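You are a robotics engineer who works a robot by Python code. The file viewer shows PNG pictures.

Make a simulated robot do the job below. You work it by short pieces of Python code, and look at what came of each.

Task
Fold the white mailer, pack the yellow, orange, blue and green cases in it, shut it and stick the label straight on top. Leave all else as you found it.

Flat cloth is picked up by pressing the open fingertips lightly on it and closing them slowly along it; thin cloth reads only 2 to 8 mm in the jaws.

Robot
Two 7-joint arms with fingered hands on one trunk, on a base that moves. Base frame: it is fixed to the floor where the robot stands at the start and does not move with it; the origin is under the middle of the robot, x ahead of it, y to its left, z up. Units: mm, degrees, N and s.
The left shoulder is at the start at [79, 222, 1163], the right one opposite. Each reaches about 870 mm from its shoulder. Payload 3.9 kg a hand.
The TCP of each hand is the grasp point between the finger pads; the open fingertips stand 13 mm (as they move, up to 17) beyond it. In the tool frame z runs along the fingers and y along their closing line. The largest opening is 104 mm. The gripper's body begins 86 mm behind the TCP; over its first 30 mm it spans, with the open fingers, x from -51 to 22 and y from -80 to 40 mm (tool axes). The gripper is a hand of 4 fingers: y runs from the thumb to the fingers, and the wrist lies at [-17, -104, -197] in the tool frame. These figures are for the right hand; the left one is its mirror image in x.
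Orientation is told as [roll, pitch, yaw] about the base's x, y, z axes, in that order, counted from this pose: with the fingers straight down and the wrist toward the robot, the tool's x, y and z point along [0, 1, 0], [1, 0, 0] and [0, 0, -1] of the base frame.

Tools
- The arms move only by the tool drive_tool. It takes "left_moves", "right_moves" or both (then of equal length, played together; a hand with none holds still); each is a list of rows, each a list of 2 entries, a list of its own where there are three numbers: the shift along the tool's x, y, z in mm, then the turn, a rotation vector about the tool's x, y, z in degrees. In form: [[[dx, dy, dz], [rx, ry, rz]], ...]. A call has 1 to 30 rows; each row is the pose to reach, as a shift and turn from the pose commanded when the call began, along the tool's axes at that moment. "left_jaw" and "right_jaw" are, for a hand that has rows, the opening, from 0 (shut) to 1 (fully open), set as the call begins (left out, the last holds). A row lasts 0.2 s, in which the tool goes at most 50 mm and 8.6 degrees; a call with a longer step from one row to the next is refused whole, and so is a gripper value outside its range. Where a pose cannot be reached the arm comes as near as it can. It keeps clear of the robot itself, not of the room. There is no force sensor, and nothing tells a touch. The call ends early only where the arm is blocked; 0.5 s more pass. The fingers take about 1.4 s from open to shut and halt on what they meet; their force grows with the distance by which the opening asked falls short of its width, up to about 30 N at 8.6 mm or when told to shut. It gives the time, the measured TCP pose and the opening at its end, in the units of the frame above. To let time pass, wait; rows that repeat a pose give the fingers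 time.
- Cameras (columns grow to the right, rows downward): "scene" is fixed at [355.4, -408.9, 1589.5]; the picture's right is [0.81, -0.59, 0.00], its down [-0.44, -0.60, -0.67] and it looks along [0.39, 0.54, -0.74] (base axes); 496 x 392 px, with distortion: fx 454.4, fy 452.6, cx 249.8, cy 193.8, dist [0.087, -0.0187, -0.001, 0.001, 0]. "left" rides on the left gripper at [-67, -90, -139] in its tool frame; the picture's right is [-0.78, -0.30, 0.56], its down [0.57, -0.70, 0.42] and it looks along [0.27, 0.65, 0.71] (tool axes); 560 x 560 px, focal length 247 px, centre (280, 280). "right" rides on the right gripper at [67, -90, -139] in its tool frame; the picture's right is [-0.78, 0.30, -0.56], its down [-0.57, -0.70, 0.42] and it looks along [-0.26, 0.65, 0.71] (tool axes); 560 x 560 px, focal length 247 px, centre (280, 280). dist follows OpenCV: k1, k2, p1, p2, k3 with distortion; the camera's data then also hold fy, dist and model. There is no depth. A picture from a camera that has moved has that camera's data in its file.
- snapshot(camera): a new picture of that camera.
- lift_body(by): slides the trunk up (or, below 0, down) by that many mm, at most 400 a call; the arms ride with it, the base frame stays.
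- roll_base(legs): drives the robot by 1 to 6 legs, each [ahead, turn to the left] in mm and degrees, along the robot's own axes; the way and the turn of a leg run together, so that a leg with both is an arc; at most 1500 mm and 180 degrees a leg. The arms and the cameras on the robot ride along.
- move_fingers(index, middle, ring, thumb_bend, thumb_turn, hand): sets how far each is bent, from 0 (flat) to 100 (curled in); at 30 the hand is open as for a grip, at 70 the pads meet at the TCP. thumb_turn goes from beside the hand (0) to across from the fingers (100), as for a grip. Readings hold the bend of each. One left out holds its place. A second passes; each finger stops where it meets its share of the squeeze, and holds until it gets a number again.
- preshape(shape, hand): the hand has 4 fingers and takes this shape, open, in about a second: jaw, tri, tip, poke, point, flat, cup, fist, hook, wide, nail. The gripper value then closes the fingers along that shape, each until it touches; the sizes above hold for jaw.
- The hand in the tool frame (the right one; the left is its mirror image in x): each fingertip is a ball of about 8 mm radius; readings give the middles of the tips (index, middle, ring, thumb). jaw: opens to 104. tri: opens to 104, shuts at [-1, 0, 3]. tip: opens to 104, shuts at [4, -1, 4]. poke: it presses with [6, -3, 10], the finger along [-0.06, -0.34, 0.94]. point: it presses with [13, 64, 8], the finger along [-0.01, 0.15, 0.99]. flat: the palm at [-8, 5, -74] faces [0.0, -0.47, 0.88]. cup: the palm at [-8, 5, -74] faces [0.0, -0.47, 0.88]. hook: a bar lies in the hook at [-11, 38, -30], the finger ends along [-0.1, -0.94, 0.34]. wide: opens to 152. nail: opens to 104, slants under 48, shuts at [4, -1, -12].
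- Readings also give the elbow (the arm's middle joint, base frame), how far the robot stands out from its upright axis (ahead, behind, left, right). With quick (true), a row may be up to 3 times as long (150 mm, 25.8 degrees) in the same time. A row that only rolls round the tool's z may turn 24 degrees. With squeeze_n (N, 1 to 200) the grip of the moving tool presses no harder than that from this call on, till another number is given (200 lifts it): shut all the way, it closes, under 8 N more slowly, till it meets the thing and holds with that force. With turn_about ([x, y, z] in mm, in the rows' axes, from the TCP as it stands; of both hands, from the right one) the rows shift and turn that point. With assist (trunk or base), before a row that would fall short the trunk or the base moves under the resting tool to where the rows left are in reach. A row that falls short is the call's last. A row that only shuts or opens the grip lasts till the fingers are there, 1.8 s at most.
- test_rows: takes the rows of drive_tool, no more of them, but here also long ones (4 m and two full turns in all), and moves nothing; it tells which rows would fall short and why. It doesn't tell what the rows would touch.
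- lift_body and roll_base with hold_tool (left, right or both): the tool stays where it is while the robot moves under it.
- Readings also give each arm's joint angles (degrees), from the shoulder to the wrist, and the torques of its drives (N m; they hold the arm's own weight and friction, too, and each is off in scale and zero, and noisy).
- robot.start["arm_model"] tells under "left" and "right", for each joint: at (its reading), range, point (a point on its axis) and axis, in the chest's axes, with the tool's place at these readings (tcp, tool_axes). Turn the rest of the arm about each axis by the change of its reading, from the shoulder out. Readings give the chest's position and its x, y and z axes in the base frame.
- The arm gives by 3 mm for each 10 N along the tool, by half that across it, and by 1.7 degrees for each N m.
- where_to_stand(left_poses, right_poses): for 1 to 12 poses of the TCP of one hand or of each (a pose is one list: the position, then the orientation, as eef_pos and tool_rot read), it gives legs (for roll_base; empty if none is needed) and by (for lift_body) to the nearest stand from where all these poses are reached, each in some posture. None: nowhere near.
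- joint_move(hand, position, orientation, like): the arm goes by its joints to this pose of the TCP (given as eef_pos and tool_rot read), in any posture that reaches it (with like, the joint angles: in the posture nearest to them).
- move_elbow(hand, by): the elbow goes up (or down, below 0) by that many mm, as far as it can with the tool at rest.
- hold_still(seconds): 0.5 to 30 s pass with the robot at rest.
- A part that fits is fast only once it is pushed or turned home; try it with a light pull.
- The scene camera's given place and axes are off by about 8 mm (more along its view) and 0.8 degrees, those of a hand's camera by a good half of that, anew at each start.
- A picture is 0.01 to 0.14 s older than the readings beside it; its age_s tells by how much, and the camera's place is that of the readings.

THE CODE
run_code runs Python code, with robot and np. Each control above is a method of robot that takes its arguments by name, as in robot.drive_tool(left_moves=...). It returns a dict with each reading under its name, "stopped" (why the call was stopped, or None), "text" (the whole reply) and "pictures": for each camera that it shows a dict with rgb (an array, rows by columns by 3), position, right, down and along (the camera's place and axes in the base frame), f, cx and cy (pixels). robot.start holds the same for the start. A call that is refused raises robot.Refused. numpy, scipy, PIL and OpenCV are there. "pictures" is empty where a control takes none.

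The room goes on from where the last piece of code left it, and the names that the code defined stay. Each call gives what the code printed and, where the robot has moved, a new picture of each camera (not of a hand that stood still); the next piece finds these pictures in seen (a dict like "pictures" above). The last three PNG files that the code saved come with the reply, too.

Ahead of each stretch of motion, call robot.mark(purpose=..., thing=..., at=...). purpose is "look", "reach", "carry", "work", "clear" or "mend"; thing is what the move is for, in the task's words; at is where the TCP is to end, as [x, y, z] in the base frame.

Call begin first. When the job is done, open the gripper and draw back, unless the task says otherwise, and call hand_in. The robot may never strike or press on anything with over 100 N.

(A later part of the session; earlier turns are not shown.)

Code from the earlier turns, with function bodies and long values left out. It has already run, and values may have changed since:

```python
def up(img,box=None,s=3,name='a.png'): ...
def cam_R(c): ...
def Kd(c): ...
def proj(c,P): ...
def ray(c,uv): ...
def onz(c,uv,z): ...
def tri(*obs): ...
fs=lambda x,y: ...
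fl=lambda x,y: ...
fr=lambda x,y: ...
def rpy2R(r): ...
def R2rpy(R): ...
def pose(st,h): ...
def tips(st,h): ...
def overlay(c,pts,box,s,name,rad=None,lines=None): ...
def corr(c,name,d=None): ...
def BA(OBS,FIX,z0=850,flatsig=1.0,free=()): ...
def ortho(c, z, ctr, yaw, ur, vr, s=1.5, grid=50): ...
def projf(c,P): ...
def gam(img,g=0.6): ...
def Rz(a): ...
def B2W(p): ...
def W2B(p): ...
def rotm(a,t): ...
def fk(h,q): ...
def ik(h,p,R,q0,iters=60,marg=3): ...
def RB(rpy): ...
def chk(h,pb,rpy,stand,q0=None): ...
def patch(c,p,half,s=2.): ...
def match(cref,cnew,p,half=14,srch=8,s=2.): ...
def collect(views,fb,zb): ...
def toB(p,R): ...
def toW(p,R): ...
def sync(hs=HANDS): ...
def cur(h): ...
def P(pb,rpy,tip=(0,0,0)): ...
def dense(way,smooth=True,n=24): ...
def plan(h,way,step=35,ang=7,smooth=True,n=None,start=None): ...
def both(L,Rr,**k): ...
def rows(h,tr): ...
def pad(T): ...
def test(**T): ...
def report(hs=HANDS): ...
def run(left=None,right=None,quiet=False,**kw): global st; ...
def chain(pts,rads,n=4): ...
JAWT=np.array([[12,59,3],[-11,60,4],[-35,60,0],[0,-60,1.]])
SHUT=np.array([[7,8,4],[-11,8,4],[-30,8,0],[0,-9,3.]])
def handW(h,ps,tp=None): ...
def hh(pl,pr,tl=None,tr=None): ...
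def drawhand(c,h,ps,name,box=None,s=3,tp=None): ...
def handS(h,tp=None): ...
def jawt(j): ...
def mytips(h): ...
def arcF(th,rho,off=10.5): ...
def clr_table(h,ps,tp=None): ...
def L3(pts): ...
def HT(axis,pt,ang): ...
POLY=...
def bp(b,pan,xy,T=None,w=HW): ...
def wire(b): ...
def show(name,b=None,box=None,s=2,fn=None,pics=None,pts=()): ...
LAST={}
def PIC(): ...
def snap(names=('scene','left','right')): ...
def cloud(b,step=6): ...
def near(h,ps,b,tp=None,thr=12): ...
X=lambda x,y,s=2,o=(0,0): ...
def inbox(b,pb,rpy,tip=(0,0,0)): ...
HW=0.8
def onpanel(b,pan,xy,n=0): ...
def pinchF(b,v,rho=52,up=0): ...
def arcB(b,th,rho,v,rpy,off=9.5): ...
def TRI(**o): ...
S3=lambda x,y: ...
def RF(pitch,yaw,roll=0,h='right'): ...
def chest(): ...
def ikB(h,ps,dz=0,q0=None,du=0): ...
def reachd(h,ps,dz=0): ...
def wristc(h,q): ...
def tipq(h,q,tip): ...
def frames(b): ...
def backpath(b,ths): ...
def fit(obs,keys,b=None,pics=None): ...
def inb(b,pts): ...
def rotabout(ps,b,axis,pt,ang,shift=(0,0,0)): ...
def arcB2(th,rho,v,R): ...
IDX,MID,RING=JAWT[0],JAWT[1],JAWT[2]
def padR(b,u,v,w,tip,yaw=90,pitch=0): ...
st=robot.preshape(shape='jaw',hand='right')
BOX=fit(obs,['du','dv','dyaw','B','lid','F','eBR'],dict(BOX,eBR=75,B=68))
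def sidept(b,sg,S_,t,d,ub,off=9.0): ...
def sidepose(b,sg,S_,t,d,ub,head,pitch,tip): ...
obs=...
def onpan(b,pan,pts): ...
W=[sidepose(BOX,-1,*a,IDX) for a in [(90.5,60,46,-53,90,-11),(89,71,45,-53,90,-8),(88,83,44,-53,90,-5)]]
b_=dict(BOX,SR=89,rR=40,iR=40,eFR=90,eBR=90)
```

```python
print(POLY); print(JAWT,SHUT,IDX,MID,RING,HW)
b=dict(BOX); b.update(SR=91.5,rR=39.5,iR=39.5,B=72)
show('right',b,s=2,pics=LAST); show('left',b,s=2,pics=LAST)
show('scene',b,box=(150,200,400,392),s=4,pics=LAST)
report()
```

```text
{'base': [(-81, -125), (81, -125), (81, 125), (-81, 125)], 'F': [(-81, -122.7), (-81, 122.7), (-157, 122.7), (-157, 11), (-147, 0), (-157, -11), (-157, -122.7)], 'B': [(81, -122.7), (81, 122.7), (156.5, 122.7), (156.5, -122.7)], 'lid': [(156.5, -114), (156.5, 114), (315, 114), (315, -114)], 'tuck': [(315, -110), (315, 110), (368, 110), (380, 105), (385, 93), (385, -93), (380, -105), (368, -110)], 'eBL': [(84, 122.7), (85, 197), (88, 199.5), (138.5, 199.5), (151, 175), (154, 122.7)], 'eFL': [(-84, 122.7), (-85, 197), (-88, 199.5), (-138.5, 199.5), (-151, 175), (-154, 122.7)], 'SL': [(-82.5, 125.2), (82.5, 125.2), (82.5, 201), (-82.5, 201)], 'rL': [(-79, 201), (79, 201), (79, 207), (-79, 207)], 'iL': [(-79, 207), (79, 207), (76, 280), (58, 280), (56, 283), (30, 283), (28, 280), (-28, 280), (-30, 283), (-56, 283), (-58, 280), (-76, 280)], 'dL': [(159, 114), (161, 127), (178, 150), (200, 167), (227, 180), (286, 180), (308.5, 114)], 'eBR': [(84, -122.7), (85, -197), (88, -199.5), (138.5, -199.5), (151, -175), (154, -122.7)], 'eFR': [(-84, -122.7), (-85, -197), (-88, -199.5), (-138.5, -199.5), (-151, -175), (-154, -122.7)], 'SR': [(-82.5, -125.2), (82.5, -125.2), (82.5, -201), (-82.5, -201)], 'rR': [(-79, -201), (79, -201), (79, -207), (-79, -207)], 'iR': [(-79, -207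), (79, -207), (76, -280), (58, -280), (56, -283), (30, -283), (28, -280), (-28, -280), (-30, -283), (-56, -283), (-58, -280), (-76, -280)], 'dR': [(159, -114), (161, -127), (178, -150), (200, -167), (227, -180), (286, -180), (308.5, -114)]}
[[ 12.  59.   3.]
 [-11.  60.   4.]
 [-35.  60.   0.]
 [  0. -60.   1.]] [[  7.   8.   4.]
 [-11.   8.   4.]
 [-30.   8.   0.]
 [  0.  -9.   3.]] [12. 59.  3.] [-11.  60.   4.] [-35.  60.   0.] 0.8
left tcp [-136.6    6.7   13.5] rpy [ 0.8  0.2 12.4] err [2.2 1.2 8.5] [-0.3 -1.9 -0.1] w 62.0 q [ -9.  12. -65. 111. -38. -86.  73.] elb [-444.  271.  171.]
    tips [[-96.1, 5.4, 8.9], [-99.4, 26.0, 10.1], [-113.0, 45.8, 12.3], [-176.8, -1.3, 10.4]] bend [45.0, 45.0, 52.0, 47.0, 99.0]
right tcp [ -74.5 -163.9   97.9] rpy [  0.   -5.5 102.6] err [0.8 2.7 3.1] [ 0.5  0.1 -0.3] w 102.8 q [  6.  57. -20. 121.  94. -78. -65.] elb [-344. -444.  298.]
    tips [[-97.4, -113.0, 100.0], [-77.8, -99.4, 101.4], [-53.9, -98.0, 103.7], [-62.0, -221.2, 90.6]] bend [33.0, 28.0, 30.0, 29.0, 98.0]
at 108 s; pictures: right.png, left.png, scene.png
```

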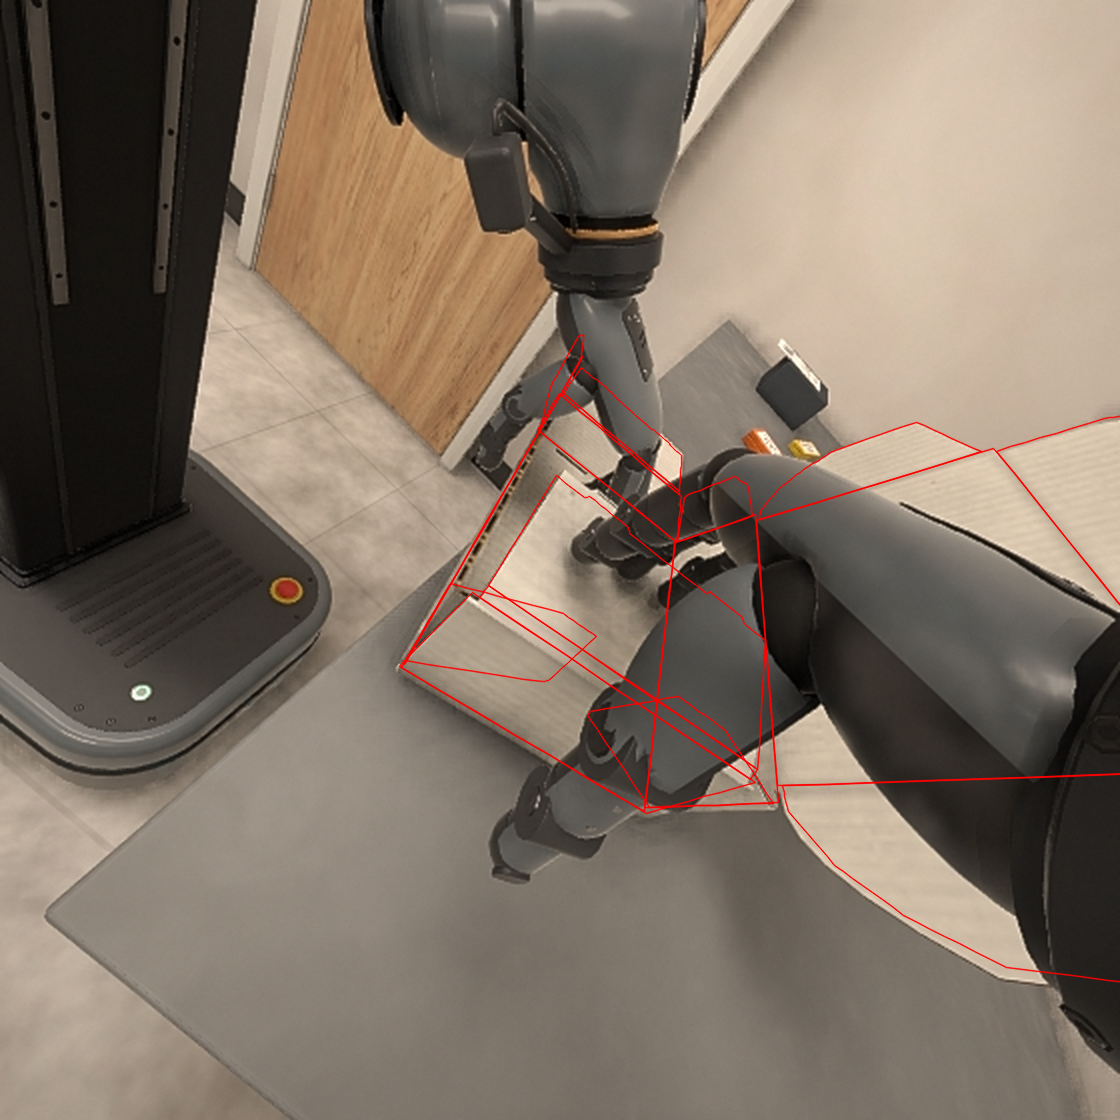

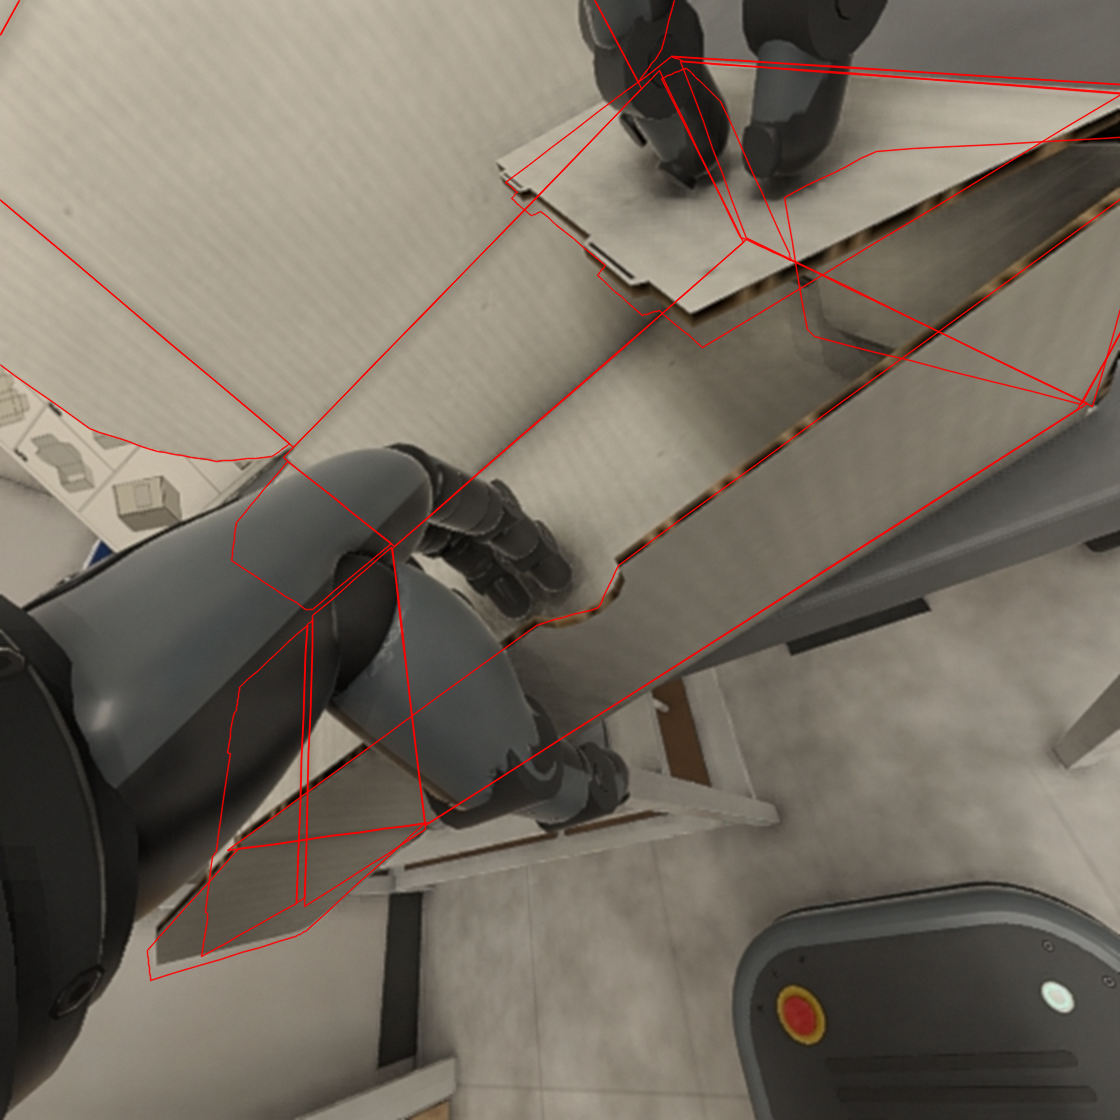

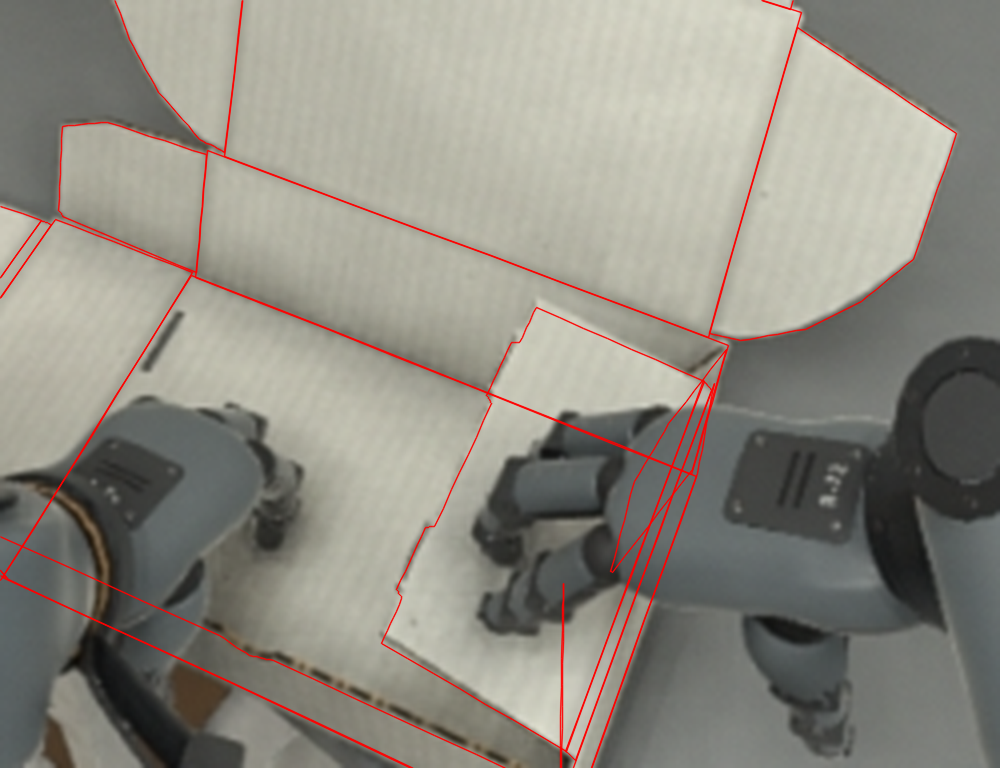

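```python
BOX.update(SR=91.5,rR=38,iR=38,B=72)
def jt(j,h='right'):
    t=jawt(j).copy(); t[:,2]+=4.5*4*j*(1-j)
    if h=='left': t[:,0]*=-1
    return t
print(mytips('left'),mytips('right'))
print('idx on panel',onpan(BOX,'iR',W2B(tips(st,'right'))).round(1))
for S_,t,d,j,pit in [(88,83,44,1,-5),(87,95,44,.55,-5),(87,105,44,.55,-5),(88,120,45,.45,-5),(88,135,46,.35,-3),(89,150,46,.25,0),(90,165,46,.13,0),(90,180,46,.05,0)]:
    ps,bb=sidepose(BOX,-1,S_,t,d,-53,90,pit,jt(j)[0])
    T=jt(j)@ps[1].T+ps[0]
    print(S_,t,j,'tcp',inb(BOX,ps[0]).round(0),'idx',inb(BOX,T[0]).round(0),'thumb on S',onpan(bb,'SR',T[3]).round(0),reachd('right',ps),near('right',ps,dict(bb,eFR=90,eBR=90),jt(j),thr=6),hh(cur('left'),ps,mytips('left'),jt(j)))
```

```text
[[ 10.   39.3   4.3]
 [-10.9  40.5   3.4]
 [-33.1  31.5   1.6]
 [ -0.7 -40.9   3.3]] [[ 11.3  54.7   3.2]
 [-10.8  63.8   2.6]
 [-34.4  60.2   0. ]
 [  0.3 -59.    1.7]]
idx on panel [[ -50.6 -245.8   -9.8]
 [ -28.4 -254.8   -9.3]
 [  -4.8 -251.4  -12.4]
 [ -40.3 -133.1  -25.2]]
88 83 1 tcp [[ -41. -141.   95.]] idx [[-53. -82.  97.]] thumb on S [[ -41. -216.  -72.]] 412 {'mid-iR': -1, 'ring-iR': 3, 'idx-iR': 0} (np.float64(89.8), 'idx', 'mid')
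87 95 0.55 tcp [[ -43. -117.   93.]] idx [[-53. -81.  88.]] thumb on S [[ -43. -209.  -23.]] 403 {'mid-iR': 0, 'ring-iR': 4, 'idx-iR': 0} (np.float64(85.3), 'cam', 'idx')
87 105 0.55 tcp [[ -43. -116.   85.]] idx [[-53. -80.  80.]] thumb on S [[ -43. -201.  -23.]] 406 {'mid-iR': 0, 'ring-iR': 4, 'idx-iR': 0} (np.float64(84.9), 'palm', 'idx')
88 120 0.45 tcp [[ -44. -110.   72.]] idx [[-53. -79.  67.]] thumb on S [[ -44. -187.  -13.]] 410 {'thumb-SR': 6, 'mid-iR': 0, 'ring-iR': 3, 'idx-iR': 0} (np.float64(80.7), 'palm', 'idx')
88 135 0.35 tcp [[ -44. -109.   61.]] idx [[-53. -83.  54.]] thumb on S [[ -44. -178.   -7.]] 411 {'thumb-eFR': 4, 'thumb-SR': 0, 'thumb-rR': 3, 'mid-iR': 0, 'ring-iR': 3, 'idx-iR': 1} (np.float64(78.8), 'idx', 'ring')
89 150 0.25 tcp [[ -45. -110.   51.]] idx [[-53. -89.  43.]] thumb on S [[ -45. -169.   -5.]] 410 {'thumb-eFR': 1, 'thumb-SR': -3, 'thumb-rR': 2, 'mid-iR': 1, 'ring-iR': 2, 'idx-iR': 1} (np.float64(79.5), 'idx', 'ring')
90 165 0.13 tcp [[ -45. -113.   41.]] idx [[-53. -99.  35.]] thumb on S [[ -45. -161.   -3.]] 415 {'thumb-eFR': -2, 'thumb-SR': -5, 'thumb-rR': 5, 'mid-iR': 0, 'ring-iR': 1, 'idx-iR': 1} (np.float64(85.3), 'idx', 'ring')
90 180 0.05 tcp [[ -46. -121.   35.]] idx [[ -53. -110.   31.]] thumb on S [[ -46. -156.   -6.]] 420 {'mid-eFR': 4, 'ring-eFR': 3, 'thumb-eFR': 1, 'idx-eFR': 3, 'mid-SR': 6, 'thumb-SR': -2, 'mid-iR': 0, 'ring-iR': 0, 'thumb-iR': 4, 'idx-iR': 1} (np.float64(92.4), 'cam', 'idx')
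at 108 s; pictures: none, as the robot has not moved
```

```python
def rp(sg,S_,t,d,j,pit,ub=-53,b=None):
    h='right' if sg<0 else 'left'
    return sidepose(b or BOX,sg,S_,t,d,ub,90,pit,jt(j,h)[0])[0]
tr=[rp(-1,87,86,44,.86,-5),rp(-1,86,90,44,.72,-5),rp(-1,86,95,44,.57,-5),rp(-1,86,101,44,.55,-5),rp(-1,86,107,44,.55,-5)]
robot.mark(purpose='work',thing='right inner wall of the white mailer',at=B2W(tr[-1][0]).tolist())
run(right=tr,right_jaw=.55)
snap()
b=dict(BOX); b.update(SR=88,rR=51,iR=51,B=74,eFR=98,eBR=95)
show('right',b,box=(150,200,450,480),s=3,pics=LAST); show('left',b,box=(200,0,560,300),s=3,pics=LAST)
show('scene',b,box=(150,100,420,392),s=3.5,pics=LAST)
```

```text
right tcp [ -82.2 -142.5   86.9] rpy [  0.2  -5.6 102.6] err [0.5 1.9 3. ] [ 0.5  0.3 -0.3] w 48.9 q [  6.  55. -23. 122.  90. -76. -63.] elb [-341. -438.  287.]
    tips [[-99.0, -112.7, 85.9], [-79.4, -105.5, 86.0], [-58.2, -99.5, 90.5], [-75.6, -169.0, 80.7]] bend [51.0, 50.0, 48.0, 52.0, 100.0]
at 109 s; pictures: scene, right, right.png, left.png, scene.png
```

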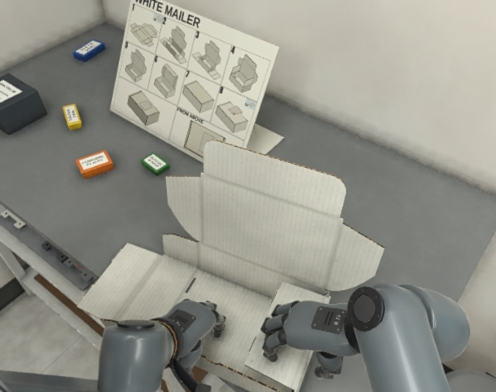

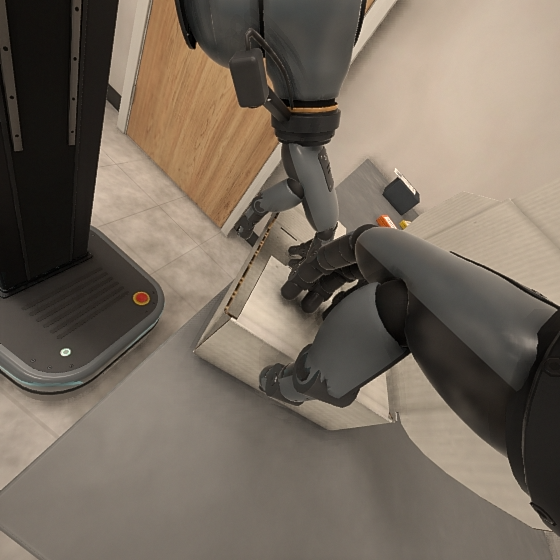

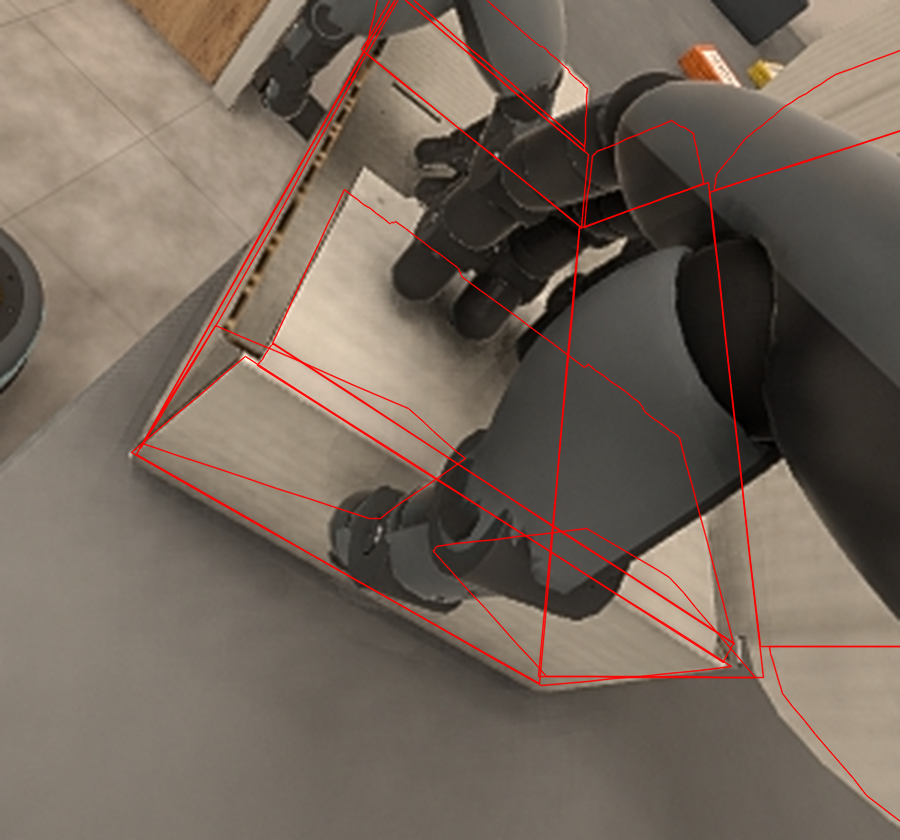

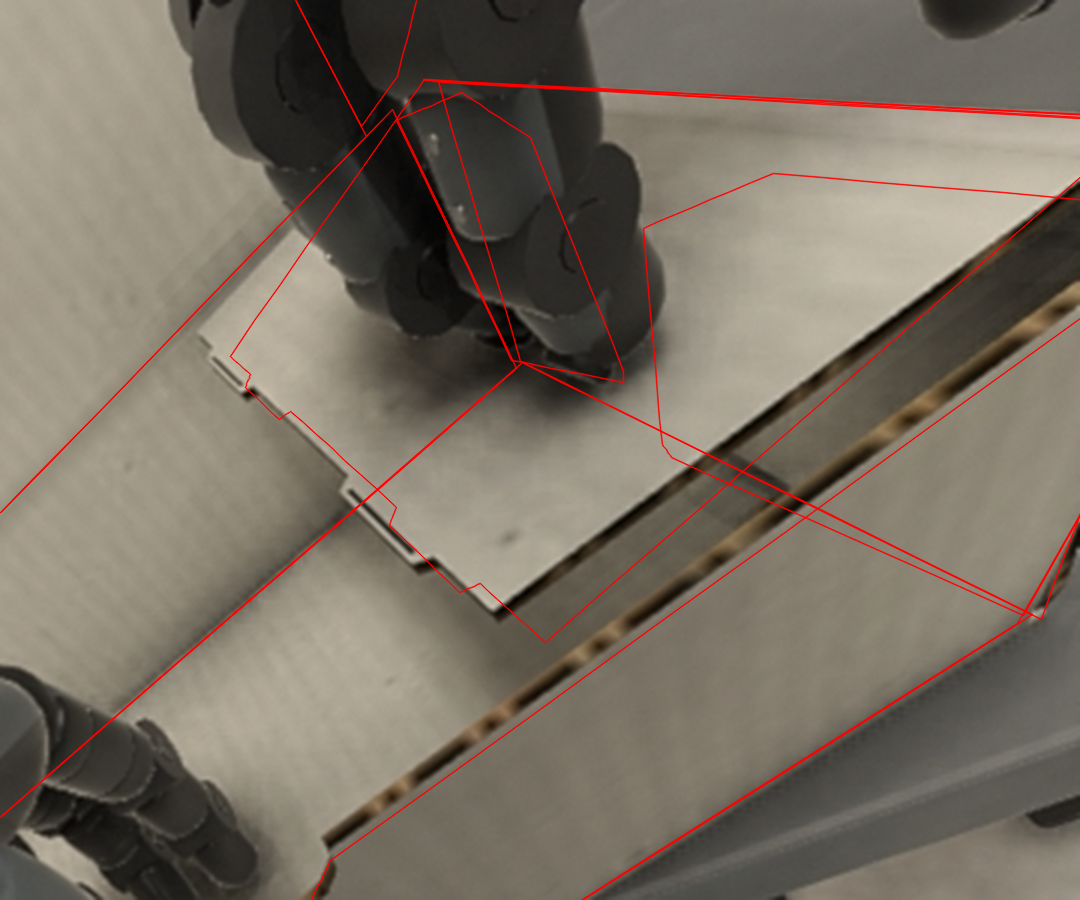

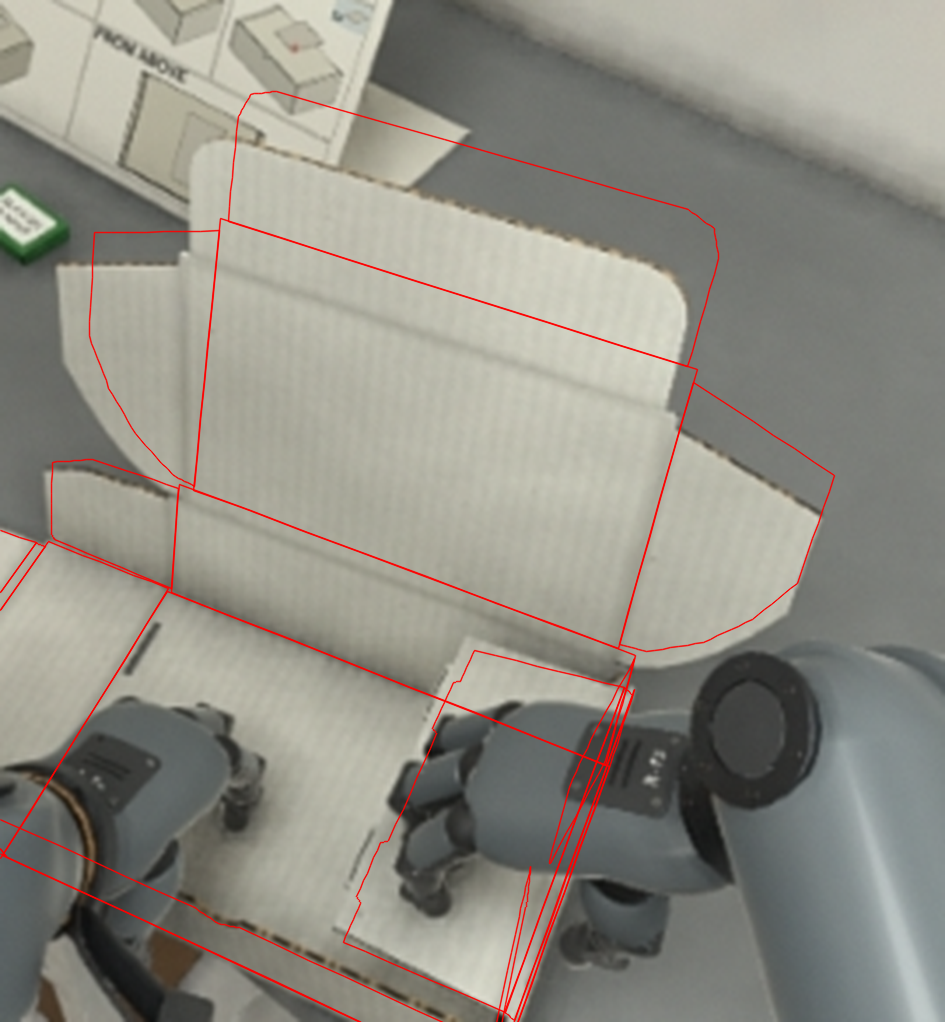

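```python
s_=lambda x,y:X(x,y,3.5,(150,100)); l_=lambda x,y:X(x,y,3,(200,0)); r_=lambda x,y:X(x,y,3,(150,200))
obs=[('scene','dL',(286,180),s_(57,266)),('scene','dR',(286,-180),s_(822,516)),('scene','lid',(315,114),s_(180,251)),('scene','lid',(315,-114),s_(677,413)),('scene','eBL',(138.5,199.5),s_(44,472)),
('scene','iR',(76,-280),s_(467,637)),('scene','iR',(-76,-280),s_(333,929)),('left','iR',(-76,-280),l_(497,610)),('left','iR',(76,-280),l_(197,337)),('left','F',(-157,-11),l_(327,840)),
('right','iR',(-76,-280),r_(362,169)),('right','SR',(-82.5,-201),r_(245,357)),('right','SR',(-82.5,-125.2),r_(132,455)),('right','SR',(82.5,-125.2),r_(543,688)),('right','F',(-157,-122.7),r_(224,328))]
b=fit(obs,['B','lid','F','SR','rR','iR'],dict(BOX,B=82,SR=90,rR=48,iR=48))
print(onpan(b,'iR',W2B(tips(st,'right'))).round(1)); print(mytips('right'),jt(.55))
```

```text
{'B': 82.6, 'lid': -2.3, 'F': 84.0, 'SR': 88.7, 'rR': 90.5, 'iR': -0.2} res [1.2 0.8 1.2 0.4 0.4 0.4 0.6 1.9 1.6 2.5 2.  1.4 1.1 1.1 2.1]
[[ -52.1 -244.8   -7.8]
 [ -31.4 -247.5   -7.9]
 [  -9.4 -248.7  -12.3]
 [ -41.9 -184.7   -3.6]]
[[  9.9  32.4   4.2]
 [-10.8  35.2   4.3]
 [-32.8  36.9  -0.1]
 [ -0.7 -27.8   3.5]] [[  9.8  36.    7.9]
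 [-11.   36.6   8.5]
 [-32.8  36.6   4.5]
 [  0.  -37.    6.4]]
at 109 s; pictures: none, as the robot has not moved
```

```python
BOX.update(b); BOX.update(rR=90,iR=0,eFR=92,eBR=92)
def je(j): return float(np.clip((j-.167)/.833,0,1))
def jc(e): return .167+.833*e
def jt(j,h='right'):
    t=jawt(je(j)).copy()
    if h=='left': t[:,0]*=-1
    return t
def sidept(b,sg,S_,t,d,ub,off=9.0):
    n='L' if sg>0 else 'R'
    bb=dict(b); bb['S'+n]=S_; bb['r'+n]=min(t,90); bb['i'+n]=max(t-90,0)
    return bp(bb,'i'+n,(ub,sg*(207+d)),w=HW-off),bb
for S_,t,d,j,pit in [(88,90,38,.55,-5),(88,100,38,.55,-5),(88,115,38,.55,-5),(88,130,37,.5,-4),(88,145,37,.42,-2),(89,160,38,.33,0),(90,172,40,.26,0),(90,180,42,.23,0)]:
    ps,bb=sidepose(BOX,-1,S_,t,d,-53,90,pit,jt(j)[0])
    T=jt(j)@ps[1].T+ps[0]
    print(S_,t,j,'tcp',inb(BOX,ps[0]).round(0),'idx',inb(BOX,T[0]).round(0),'thumb on S',onpan(bb,'SR',T[3]).round(0),reachd('right',ps),near('right',ps,dict(bb,eFR=90,eBR=90),jt(j),thr=4))
print(inb(BOX,cur('right')[0]))
```

```text
88 90 0.55 tcp [[ -44. -116.   88.]] idx [[-53. -84.  87.]] thumb on S [[ -44. -208.  -19.]] 404 {'mid-iR': 0, 'ring-iR': 4, 'idx-iR': 1}
88 100 0.55 tcp [[ -44. -115.   81.]] idx [[-53. -83.  80.]] thumb on S [[ -44. -201.  -18.]] 407 {'mid-iR': 0, 'ring-iR': 4, 'idx-iR': 1}
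88 115 0.55 tcp [[ -44. -115.   71.]] idx [[-53. -83.  70.]] thumb on S [[ -44. -191.  -19.]] 412 {'mid-iR': 0, 'ring-iR': 4, 'idx-iR': 1}
88 130 0.5 tcp [[ -44. -116.   63.]] idx [[-53. -87.  61.]] thumb on S [[ -44. -183.  -17.]] 414 {'mid-iR': 1, 'ring-iR': 3, 'idx-iR': 0}
88 145 0.42 tcp [[ -44. -116.   56.]] idx [[-53. -92.  53.]] thumb on S [[ -44. -177.  -13.]] 413 {'mid-iR': 1, 'ring-iR': 3, 'idx-iR': 0}
89 160 0.33 tcp [[ -45. -116.   48.]] idx [[-53. -99.  44.]] thumb on S [[ -45. -170.   -9.]] 413 {'thumb-eFR': 4, 'thumb-SR': 1, 'mid-iR': 1, 'ring-iR': 2, 'idx-iR': 1}
90 172 0.26 tcp [[ -45. -118.   42.]] idx [[ -53. -105.   38.]] thumb on S [[ -45. -164.   -7.]] 416 {'thumb-eFR': 2, 'thumb-SR': -1, 'mid-iR': 0, 'ring-iR': 1, 'idx-iR': 0}
90 180 0.23 tcp [[ -46. -122.   39.]] idx [[ -53. -110.   35.]] thumb on S [[ -46. -160.   -9.]] 419 {'mid-eFR': 3, 'ring-eFR': 3, 'thumb-eFR': 4, 'idx-eFR': 3, 'thumb-SR': 1, 'mid-iR': 0, 'ring-iR': 0, 'idx-iR': 1}
[[ -43.2 -117.6   83.9]]
at 109 s; pictures: none, as the robot has not moved
```

```python
tr1=[rp(-1,88,106,38,.55,-5),rp(-1,88,118,38,.55,-5),rp(-1,88,130,38,.55,-4.5)]
tr2=[rp(-1,88,140,37,.43,-3.5),rp(-1,88,148,37,.41,-2.5),rp(-1,88,153,37,.41,-2)]
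robot.mark(purpose='work',thing='right inner wall of the white mailer',at=B2W(tr2[-1][0]).tolist())
run(right=tr1)
run(right=tr2,right_jaw=.41)
snap()
b=dict(BOX); b.update(SR=88,rR=90,iR=55,B=86,F=86)
show('right',b,box=(150,200,450,480),s=3,pics=LAST); show('left',b,box=(200,0,560,300),s=3,pics=LAST)
show('scene',b,box=(150,100,420,392),s=3.5,pics=LAST)
```

```text
right tcp [ -81.8 -142.4   69.8] rpy [ -0.5  -5.5 102.8] err [1.3 2.4 8.3] [ 1.1 -0.3 -0.2] w 57.8 q [  6.  54. -25. 121.  89. -74. -65.] elb [-345. -434.  282.]
    tips [[-99.4, -109.6, 69.5], [-79.4, -103.6, 71.1], [-57.9, -99.3, 73.7], [-73.7, -178.9, 63.5]] bend [48.0, 48.0, 48.0, 48.0, 100.0]
right tcp [ -85.1 -143.5   51.7] rpy [  0.2  -2.5 102.8] err [-1.5  2.5  0. ] [ 0.4  0.3 -0.1] w 45.2 q [  6.  54. -28. 120.  85. -74. -64.] elb [-341. -435.  279.]
    tips [[-101.1, -116.6, 49.1], [-81.5, -110.4, 49.6], [-60.8, -108.2, 52.8], [-79.2, -169.4, 48.3]] bend [53.0, 52.0, 54.0, 53.0, 100.0]
at 112 s; pictures: scene, right, left, right.png, left.png, scene.png
```

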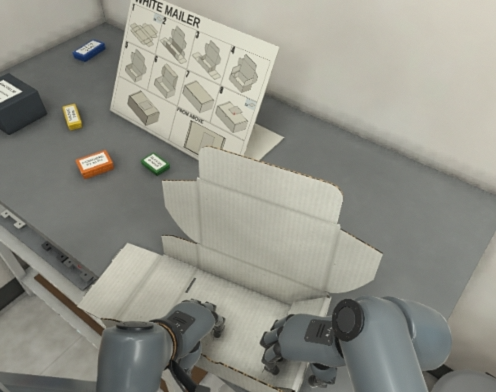

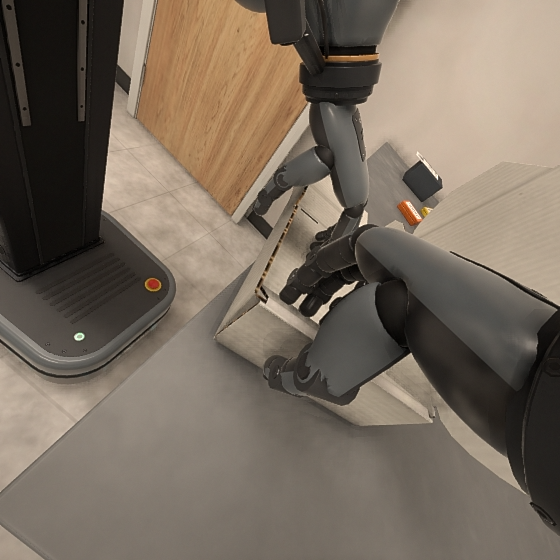

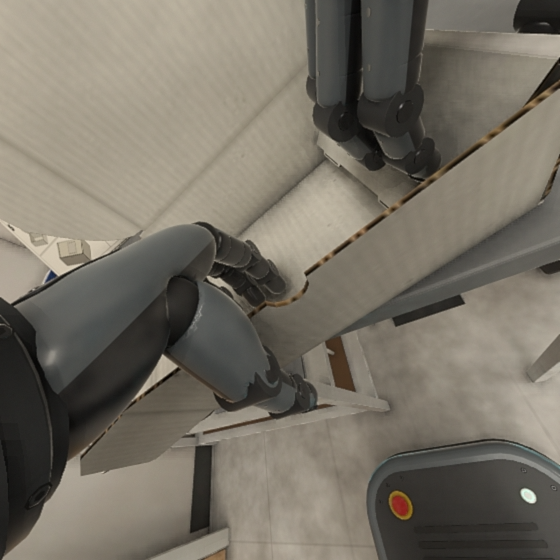

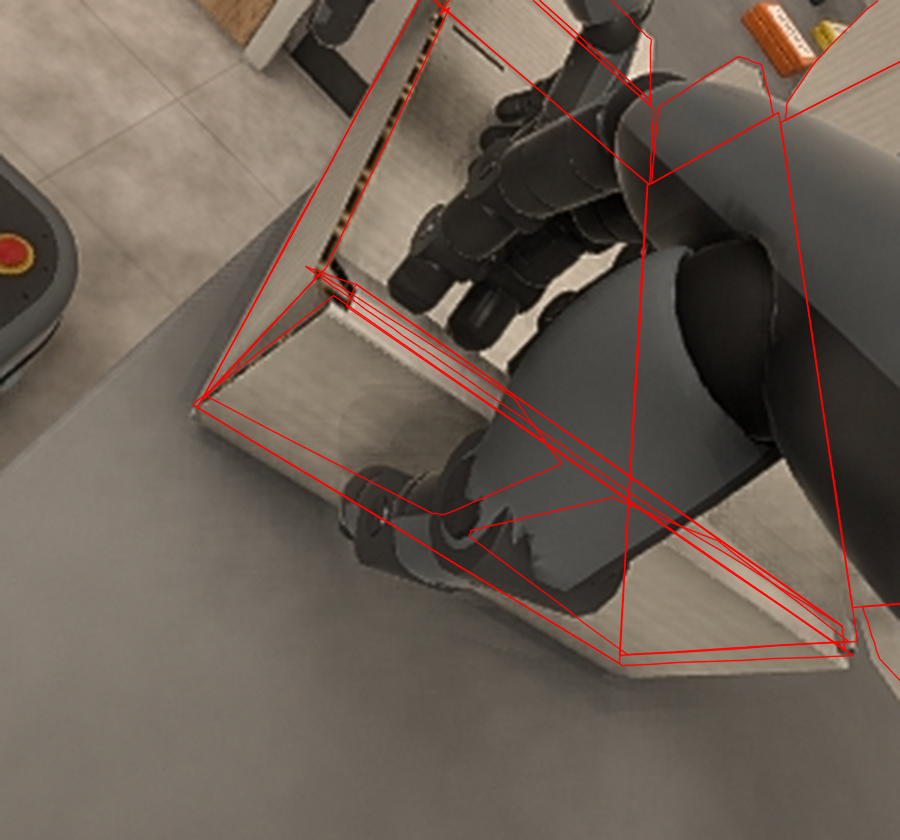

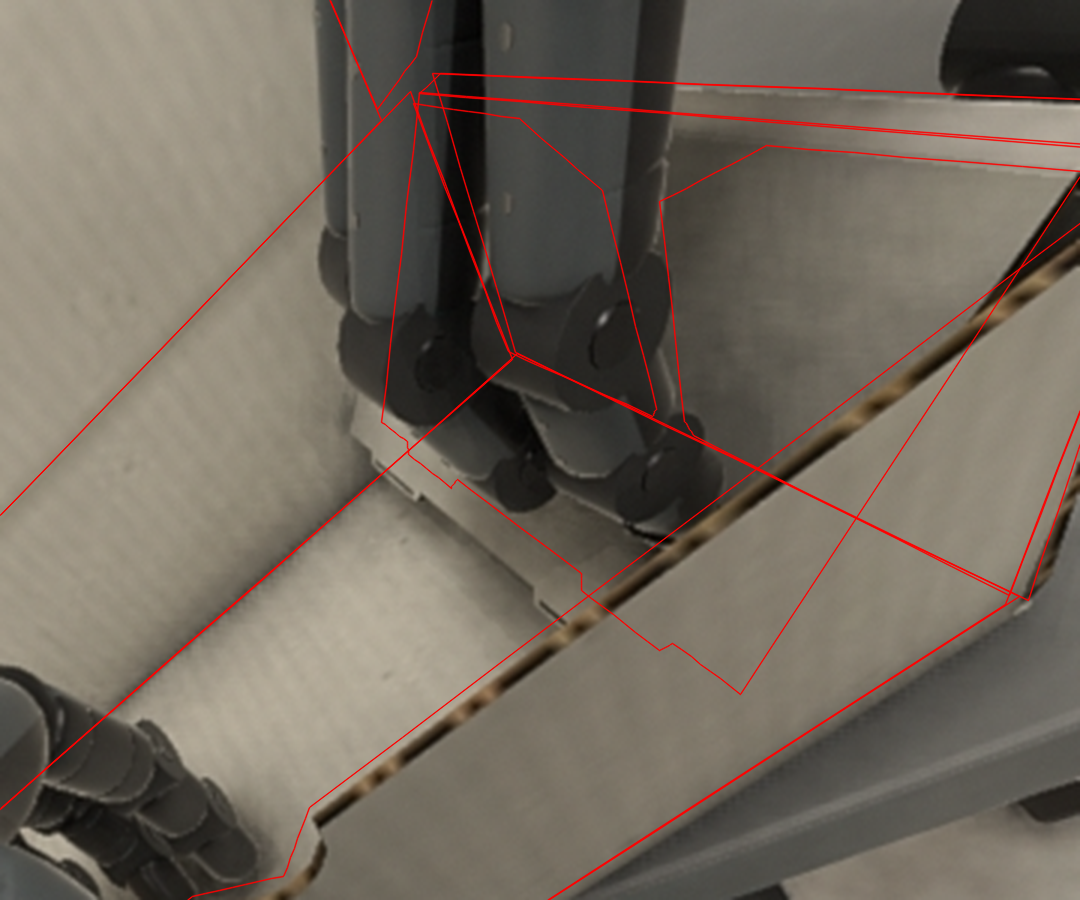

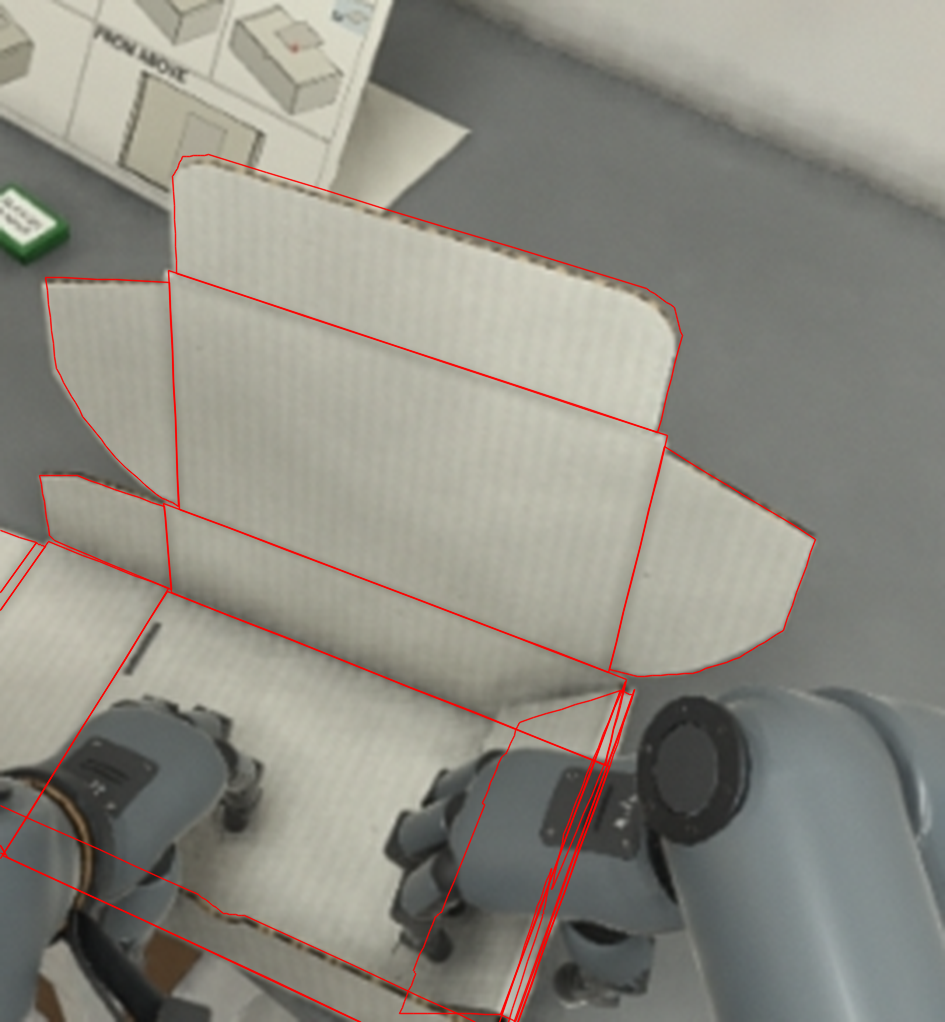

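```python
obs=[('scene','dL',(286,180),s_(43,282)),('scene','dR',(286,-180),s_(816,541)),
('left','iR',(76,-280),l_(352,432)),('left','iR',(30,-283),l_(415,500)),('left','iR',(-30,-283),l_(535,607)),('left','F',(-157,-11),l_(318,824)),
('right','SR',(-82.5,-201),r_(327,306)),('right','SR',(82.5,-201),r_(848,666)),('right','SR',(-82.5,-125.2),r_(192,412)),('right','SR',(82.5,-125.2),r_(624,677)),('right','F',(-157,-122.7),r_(322,268))]
b=fit(obs,['B','F','SR','rR','iR'],dict(BOX,B=86,SR=88,rR=90,iR=45))
print(onpan(b,'iR',W2B(tips(st,'right'))).round(1)); print(onpan(b,'SR',W2B(tips(st,'right'))).round(1)); print(inb(b,W2B(tips(st,'right'))).round(1)); print(mytips('right'))
up(LAST['left']['rgb'],(300,0,560,240),4,'a.png'); up(LAST['right']['rgb'],(200,250,460,450),4,'b.png')
print(st['text'])
```

```text
{'B': 86.6, 'F': 84.3, 'SR': 87.2, 'rR': 134.3, 'iR': -0.4} res [0.8 0.6 2.1 2.4 3.3 2.  2.6 3.  2.7 4.2 3. ]
[[ -55.  -251.    -6.4]
 [ -34.5 -251.9   -8. ]
 [ -13.9 -248.    -8.7]
 [ -45.4 -209.    31.2]]
[[ -55.  -171.6   41.8]
 [ -34.5 -172.    43.6]
 [ -13.9 -175.2   41.2]
 [ -45.4 -173.5  -14.5]]
[[ -55.   -86.5   49.1]
 [ -34.5  -84.8   49.6]
 [ -13.9  -87.3   52.8]
 [ -45.4 -142.9   48.3]]
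[[  9.6  29.6   3.9]
 [-10.9  31.4   3.4]
 [-31.5  29.1   0.1]
 [ -0.1 -26.7   2.2]]
time: 111.7
left_eef_pos: [467.6, -116.9, 865.9]
left_tool_rot: [1.1, 0.2, 28.2]
left_gripper_width: 72.4
left_shape: jaw
left_bend: [43.0, 43.0, 43.0, 41.0, 99.0]
left_fingertips: [[-10.6, 41.7, 4.5], [10.8, 43.1, 3.9], [33.0, 43.8, 0.8], [0.0, -43.6, 2.8]]
left_joint angles: [-8.9, 12.3, -65.1, 110.6, -37.9, -86.0, 73.1]
left_joint torques: [-0.38, -1.56, 0.81, 1.76, 1.63, -0.95, -0.11]
left_elbow: [101.8, 55.7, 1023.1]
right_eef_pos: [560.6, -244.6, 903.7]
right_tool_rot: [0.2, -2.5, 118.8]
right_gripper_width: 45.2
right_shape: jaw
right_bend: [53.0, 52.0, 54.0, 53.0, 100.0]
right_fingertips: [[9.6, 29.6, 3.9], [-10.9, 31.4, 3.4], [-31.5, 29.1, 0.1], [-0.1, -26.7, 2.2]]
right_joint angles: [6.5, 53.8, -28.0, 120.3, 84.6, -73.8, -63.6]
right_joint torques: [7.57, 7.68, 7.53, 4.21, -1.12, -0.38, 0.11]
right_elbow: [395.7, -595.5, 1131.3]
right joints allow a turn about the tool's z of: [120.0, -200.0]
trunk travel left (down, up): [-763.0, 177.0]
robot x, y, heading: [142.1, -205.0, 17.0]
stands out: [478.0, 242.0, 326.0, 527.0]
chest position: [142.6, -202.0, 1309.1]
chest axes: [[0.9561, 0.2929, 0.002], [-0.2929, 0.9561, -0.0004], [-0.002, -0.0002, 1.0]]
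at 112 s; pictures: a.png, b.png
```

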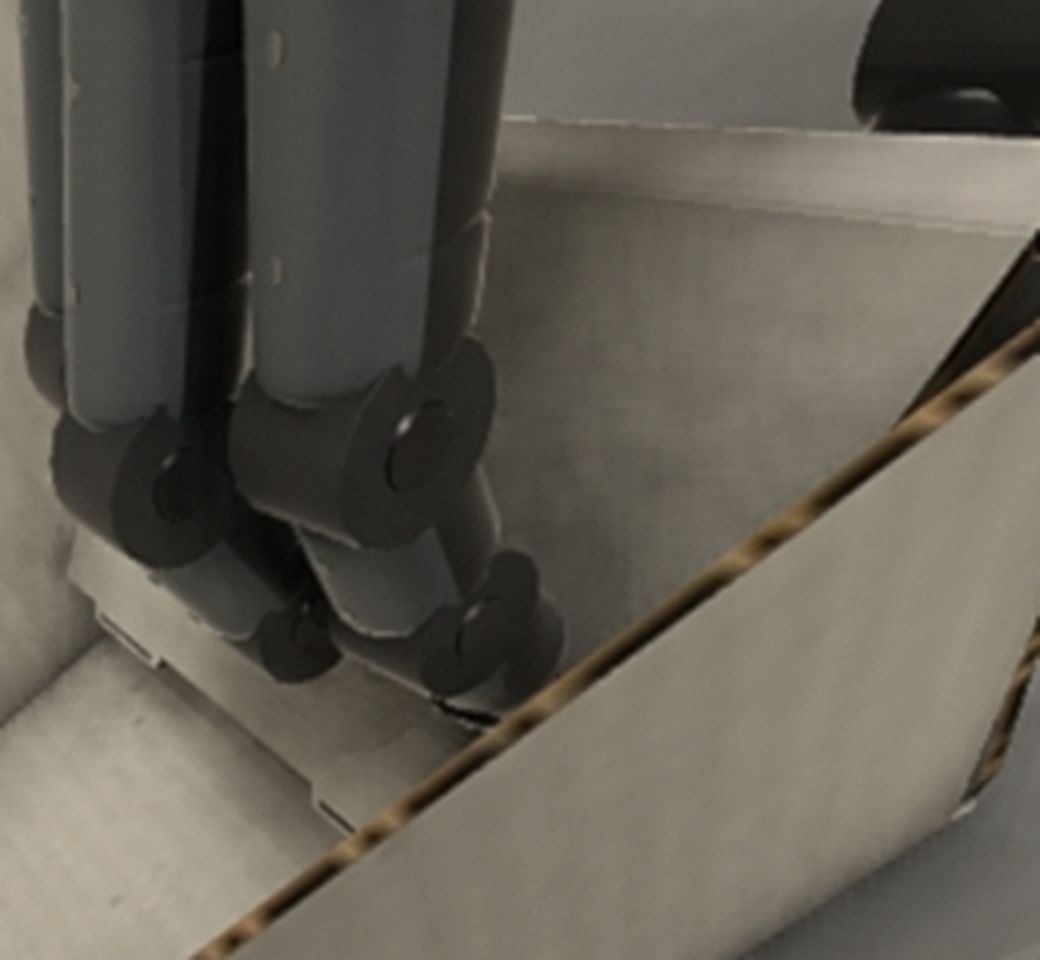

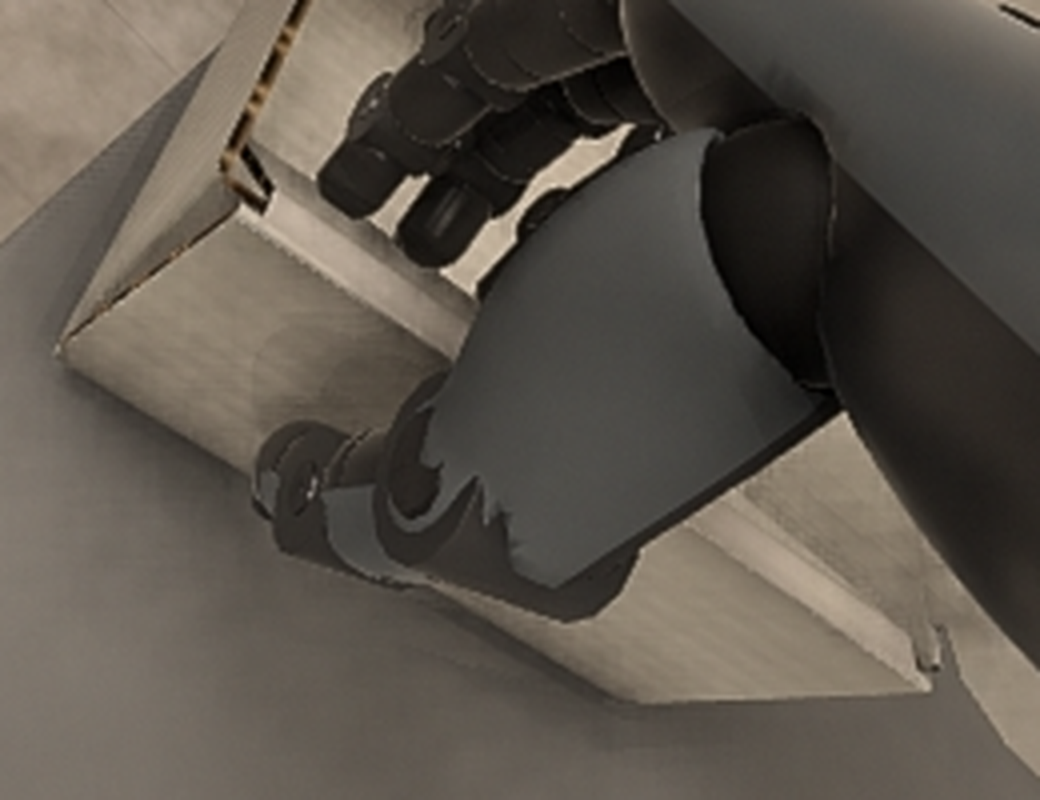

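```python
BOX.update(B=86.6,F=84.3,SR=88,rR=90,iR=47)
def je(j): return j
tr=[inbox(BOX,(-45,-118.5,45),(0,-1,90)),inbox(BOX,(-45,-120.5,40),(0,0,90)),inbox(BOX,(-45,-122.5,38),(0,0,90)),inbox(BOX,(-45,-122.5,38),(0,0,90))]
robot.mark(purpose='work',thing='right inner wall of the white mailer',at=B2W(tr[-1][0]).tolist())
run(right=tr,right_jaw=0)
print(st['text'][:400]); print([k for k in st if 'left' not in k and 'right' not in k])
snap()
b=dict(BOX); b.update(SR=90,rR=90,iR=90,eFR=90,eBR=90)
print(inb(b,W2B(tips(st,'right'))).round(1))
up(LAST['left']['rgb'],(300,0,560,240),4,'a.png'); show('right',b,box=(150,200,480,480),s=3,pics=LAST)
show('scene',b,box=(150,200,420,392),s=3.5,pics=LAST)
```

```text
right tcp [ -85.3 -147.5   39.2] rpy [  0.1  -0.4 102.8] err [-2.   2.   1.2] [ 0.4  0.2 -0.1] w 29.3 q [  7.  54. -30. 119.  82. -73. -63.] elb [-339. -431.  278.]
    tips [[-98.9, -128.3, 35.3], [-79.5, -122.9, 35.0], [-60.0, -114.8, 38.9], [-81.8, -164.9, 37.1]] bend [59.0, 58.0, 56.0, 61.0, 100.0]
time: 113.0
left_eef_pos: [467.3, -117.1, 865.9]
left_tool_rot: [1.1, 0.2, 28.2]
left_gripper_width: 72.9
left_shape: jaw
left_bend: [43.0, 43.0, 43.0, 41.0, 99.0]
left_fingertips: [[-11.0, 43.5, 3.1], [10.8, 43.1, 3.9], [33.0, 43.8, 0.8], [0.0, -43.6, 2.8]]
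left_joint angles: [-9.0, 12.3, -65.1, 110.6, -37.9, -86.0, 73.1]
left_joint torques: [-0.38, -1.24, 0.72, 1.81, 1.42, -0.75, -0.08]
left_elb
['stopped', 'text', 'time', 'robot x, y, heading', 'stands out', 'chest position', 'chest axes', 'pictures']
[[ -55.5  -98.4   35.3]
 [ -35.4  -97.4   35. ]
 [ -14.6  -93.9   38.9]
 [ -47.  -137.9   37.1]]
at 113 s; pictures: scene, right, a.png, right.png, scene.png
```

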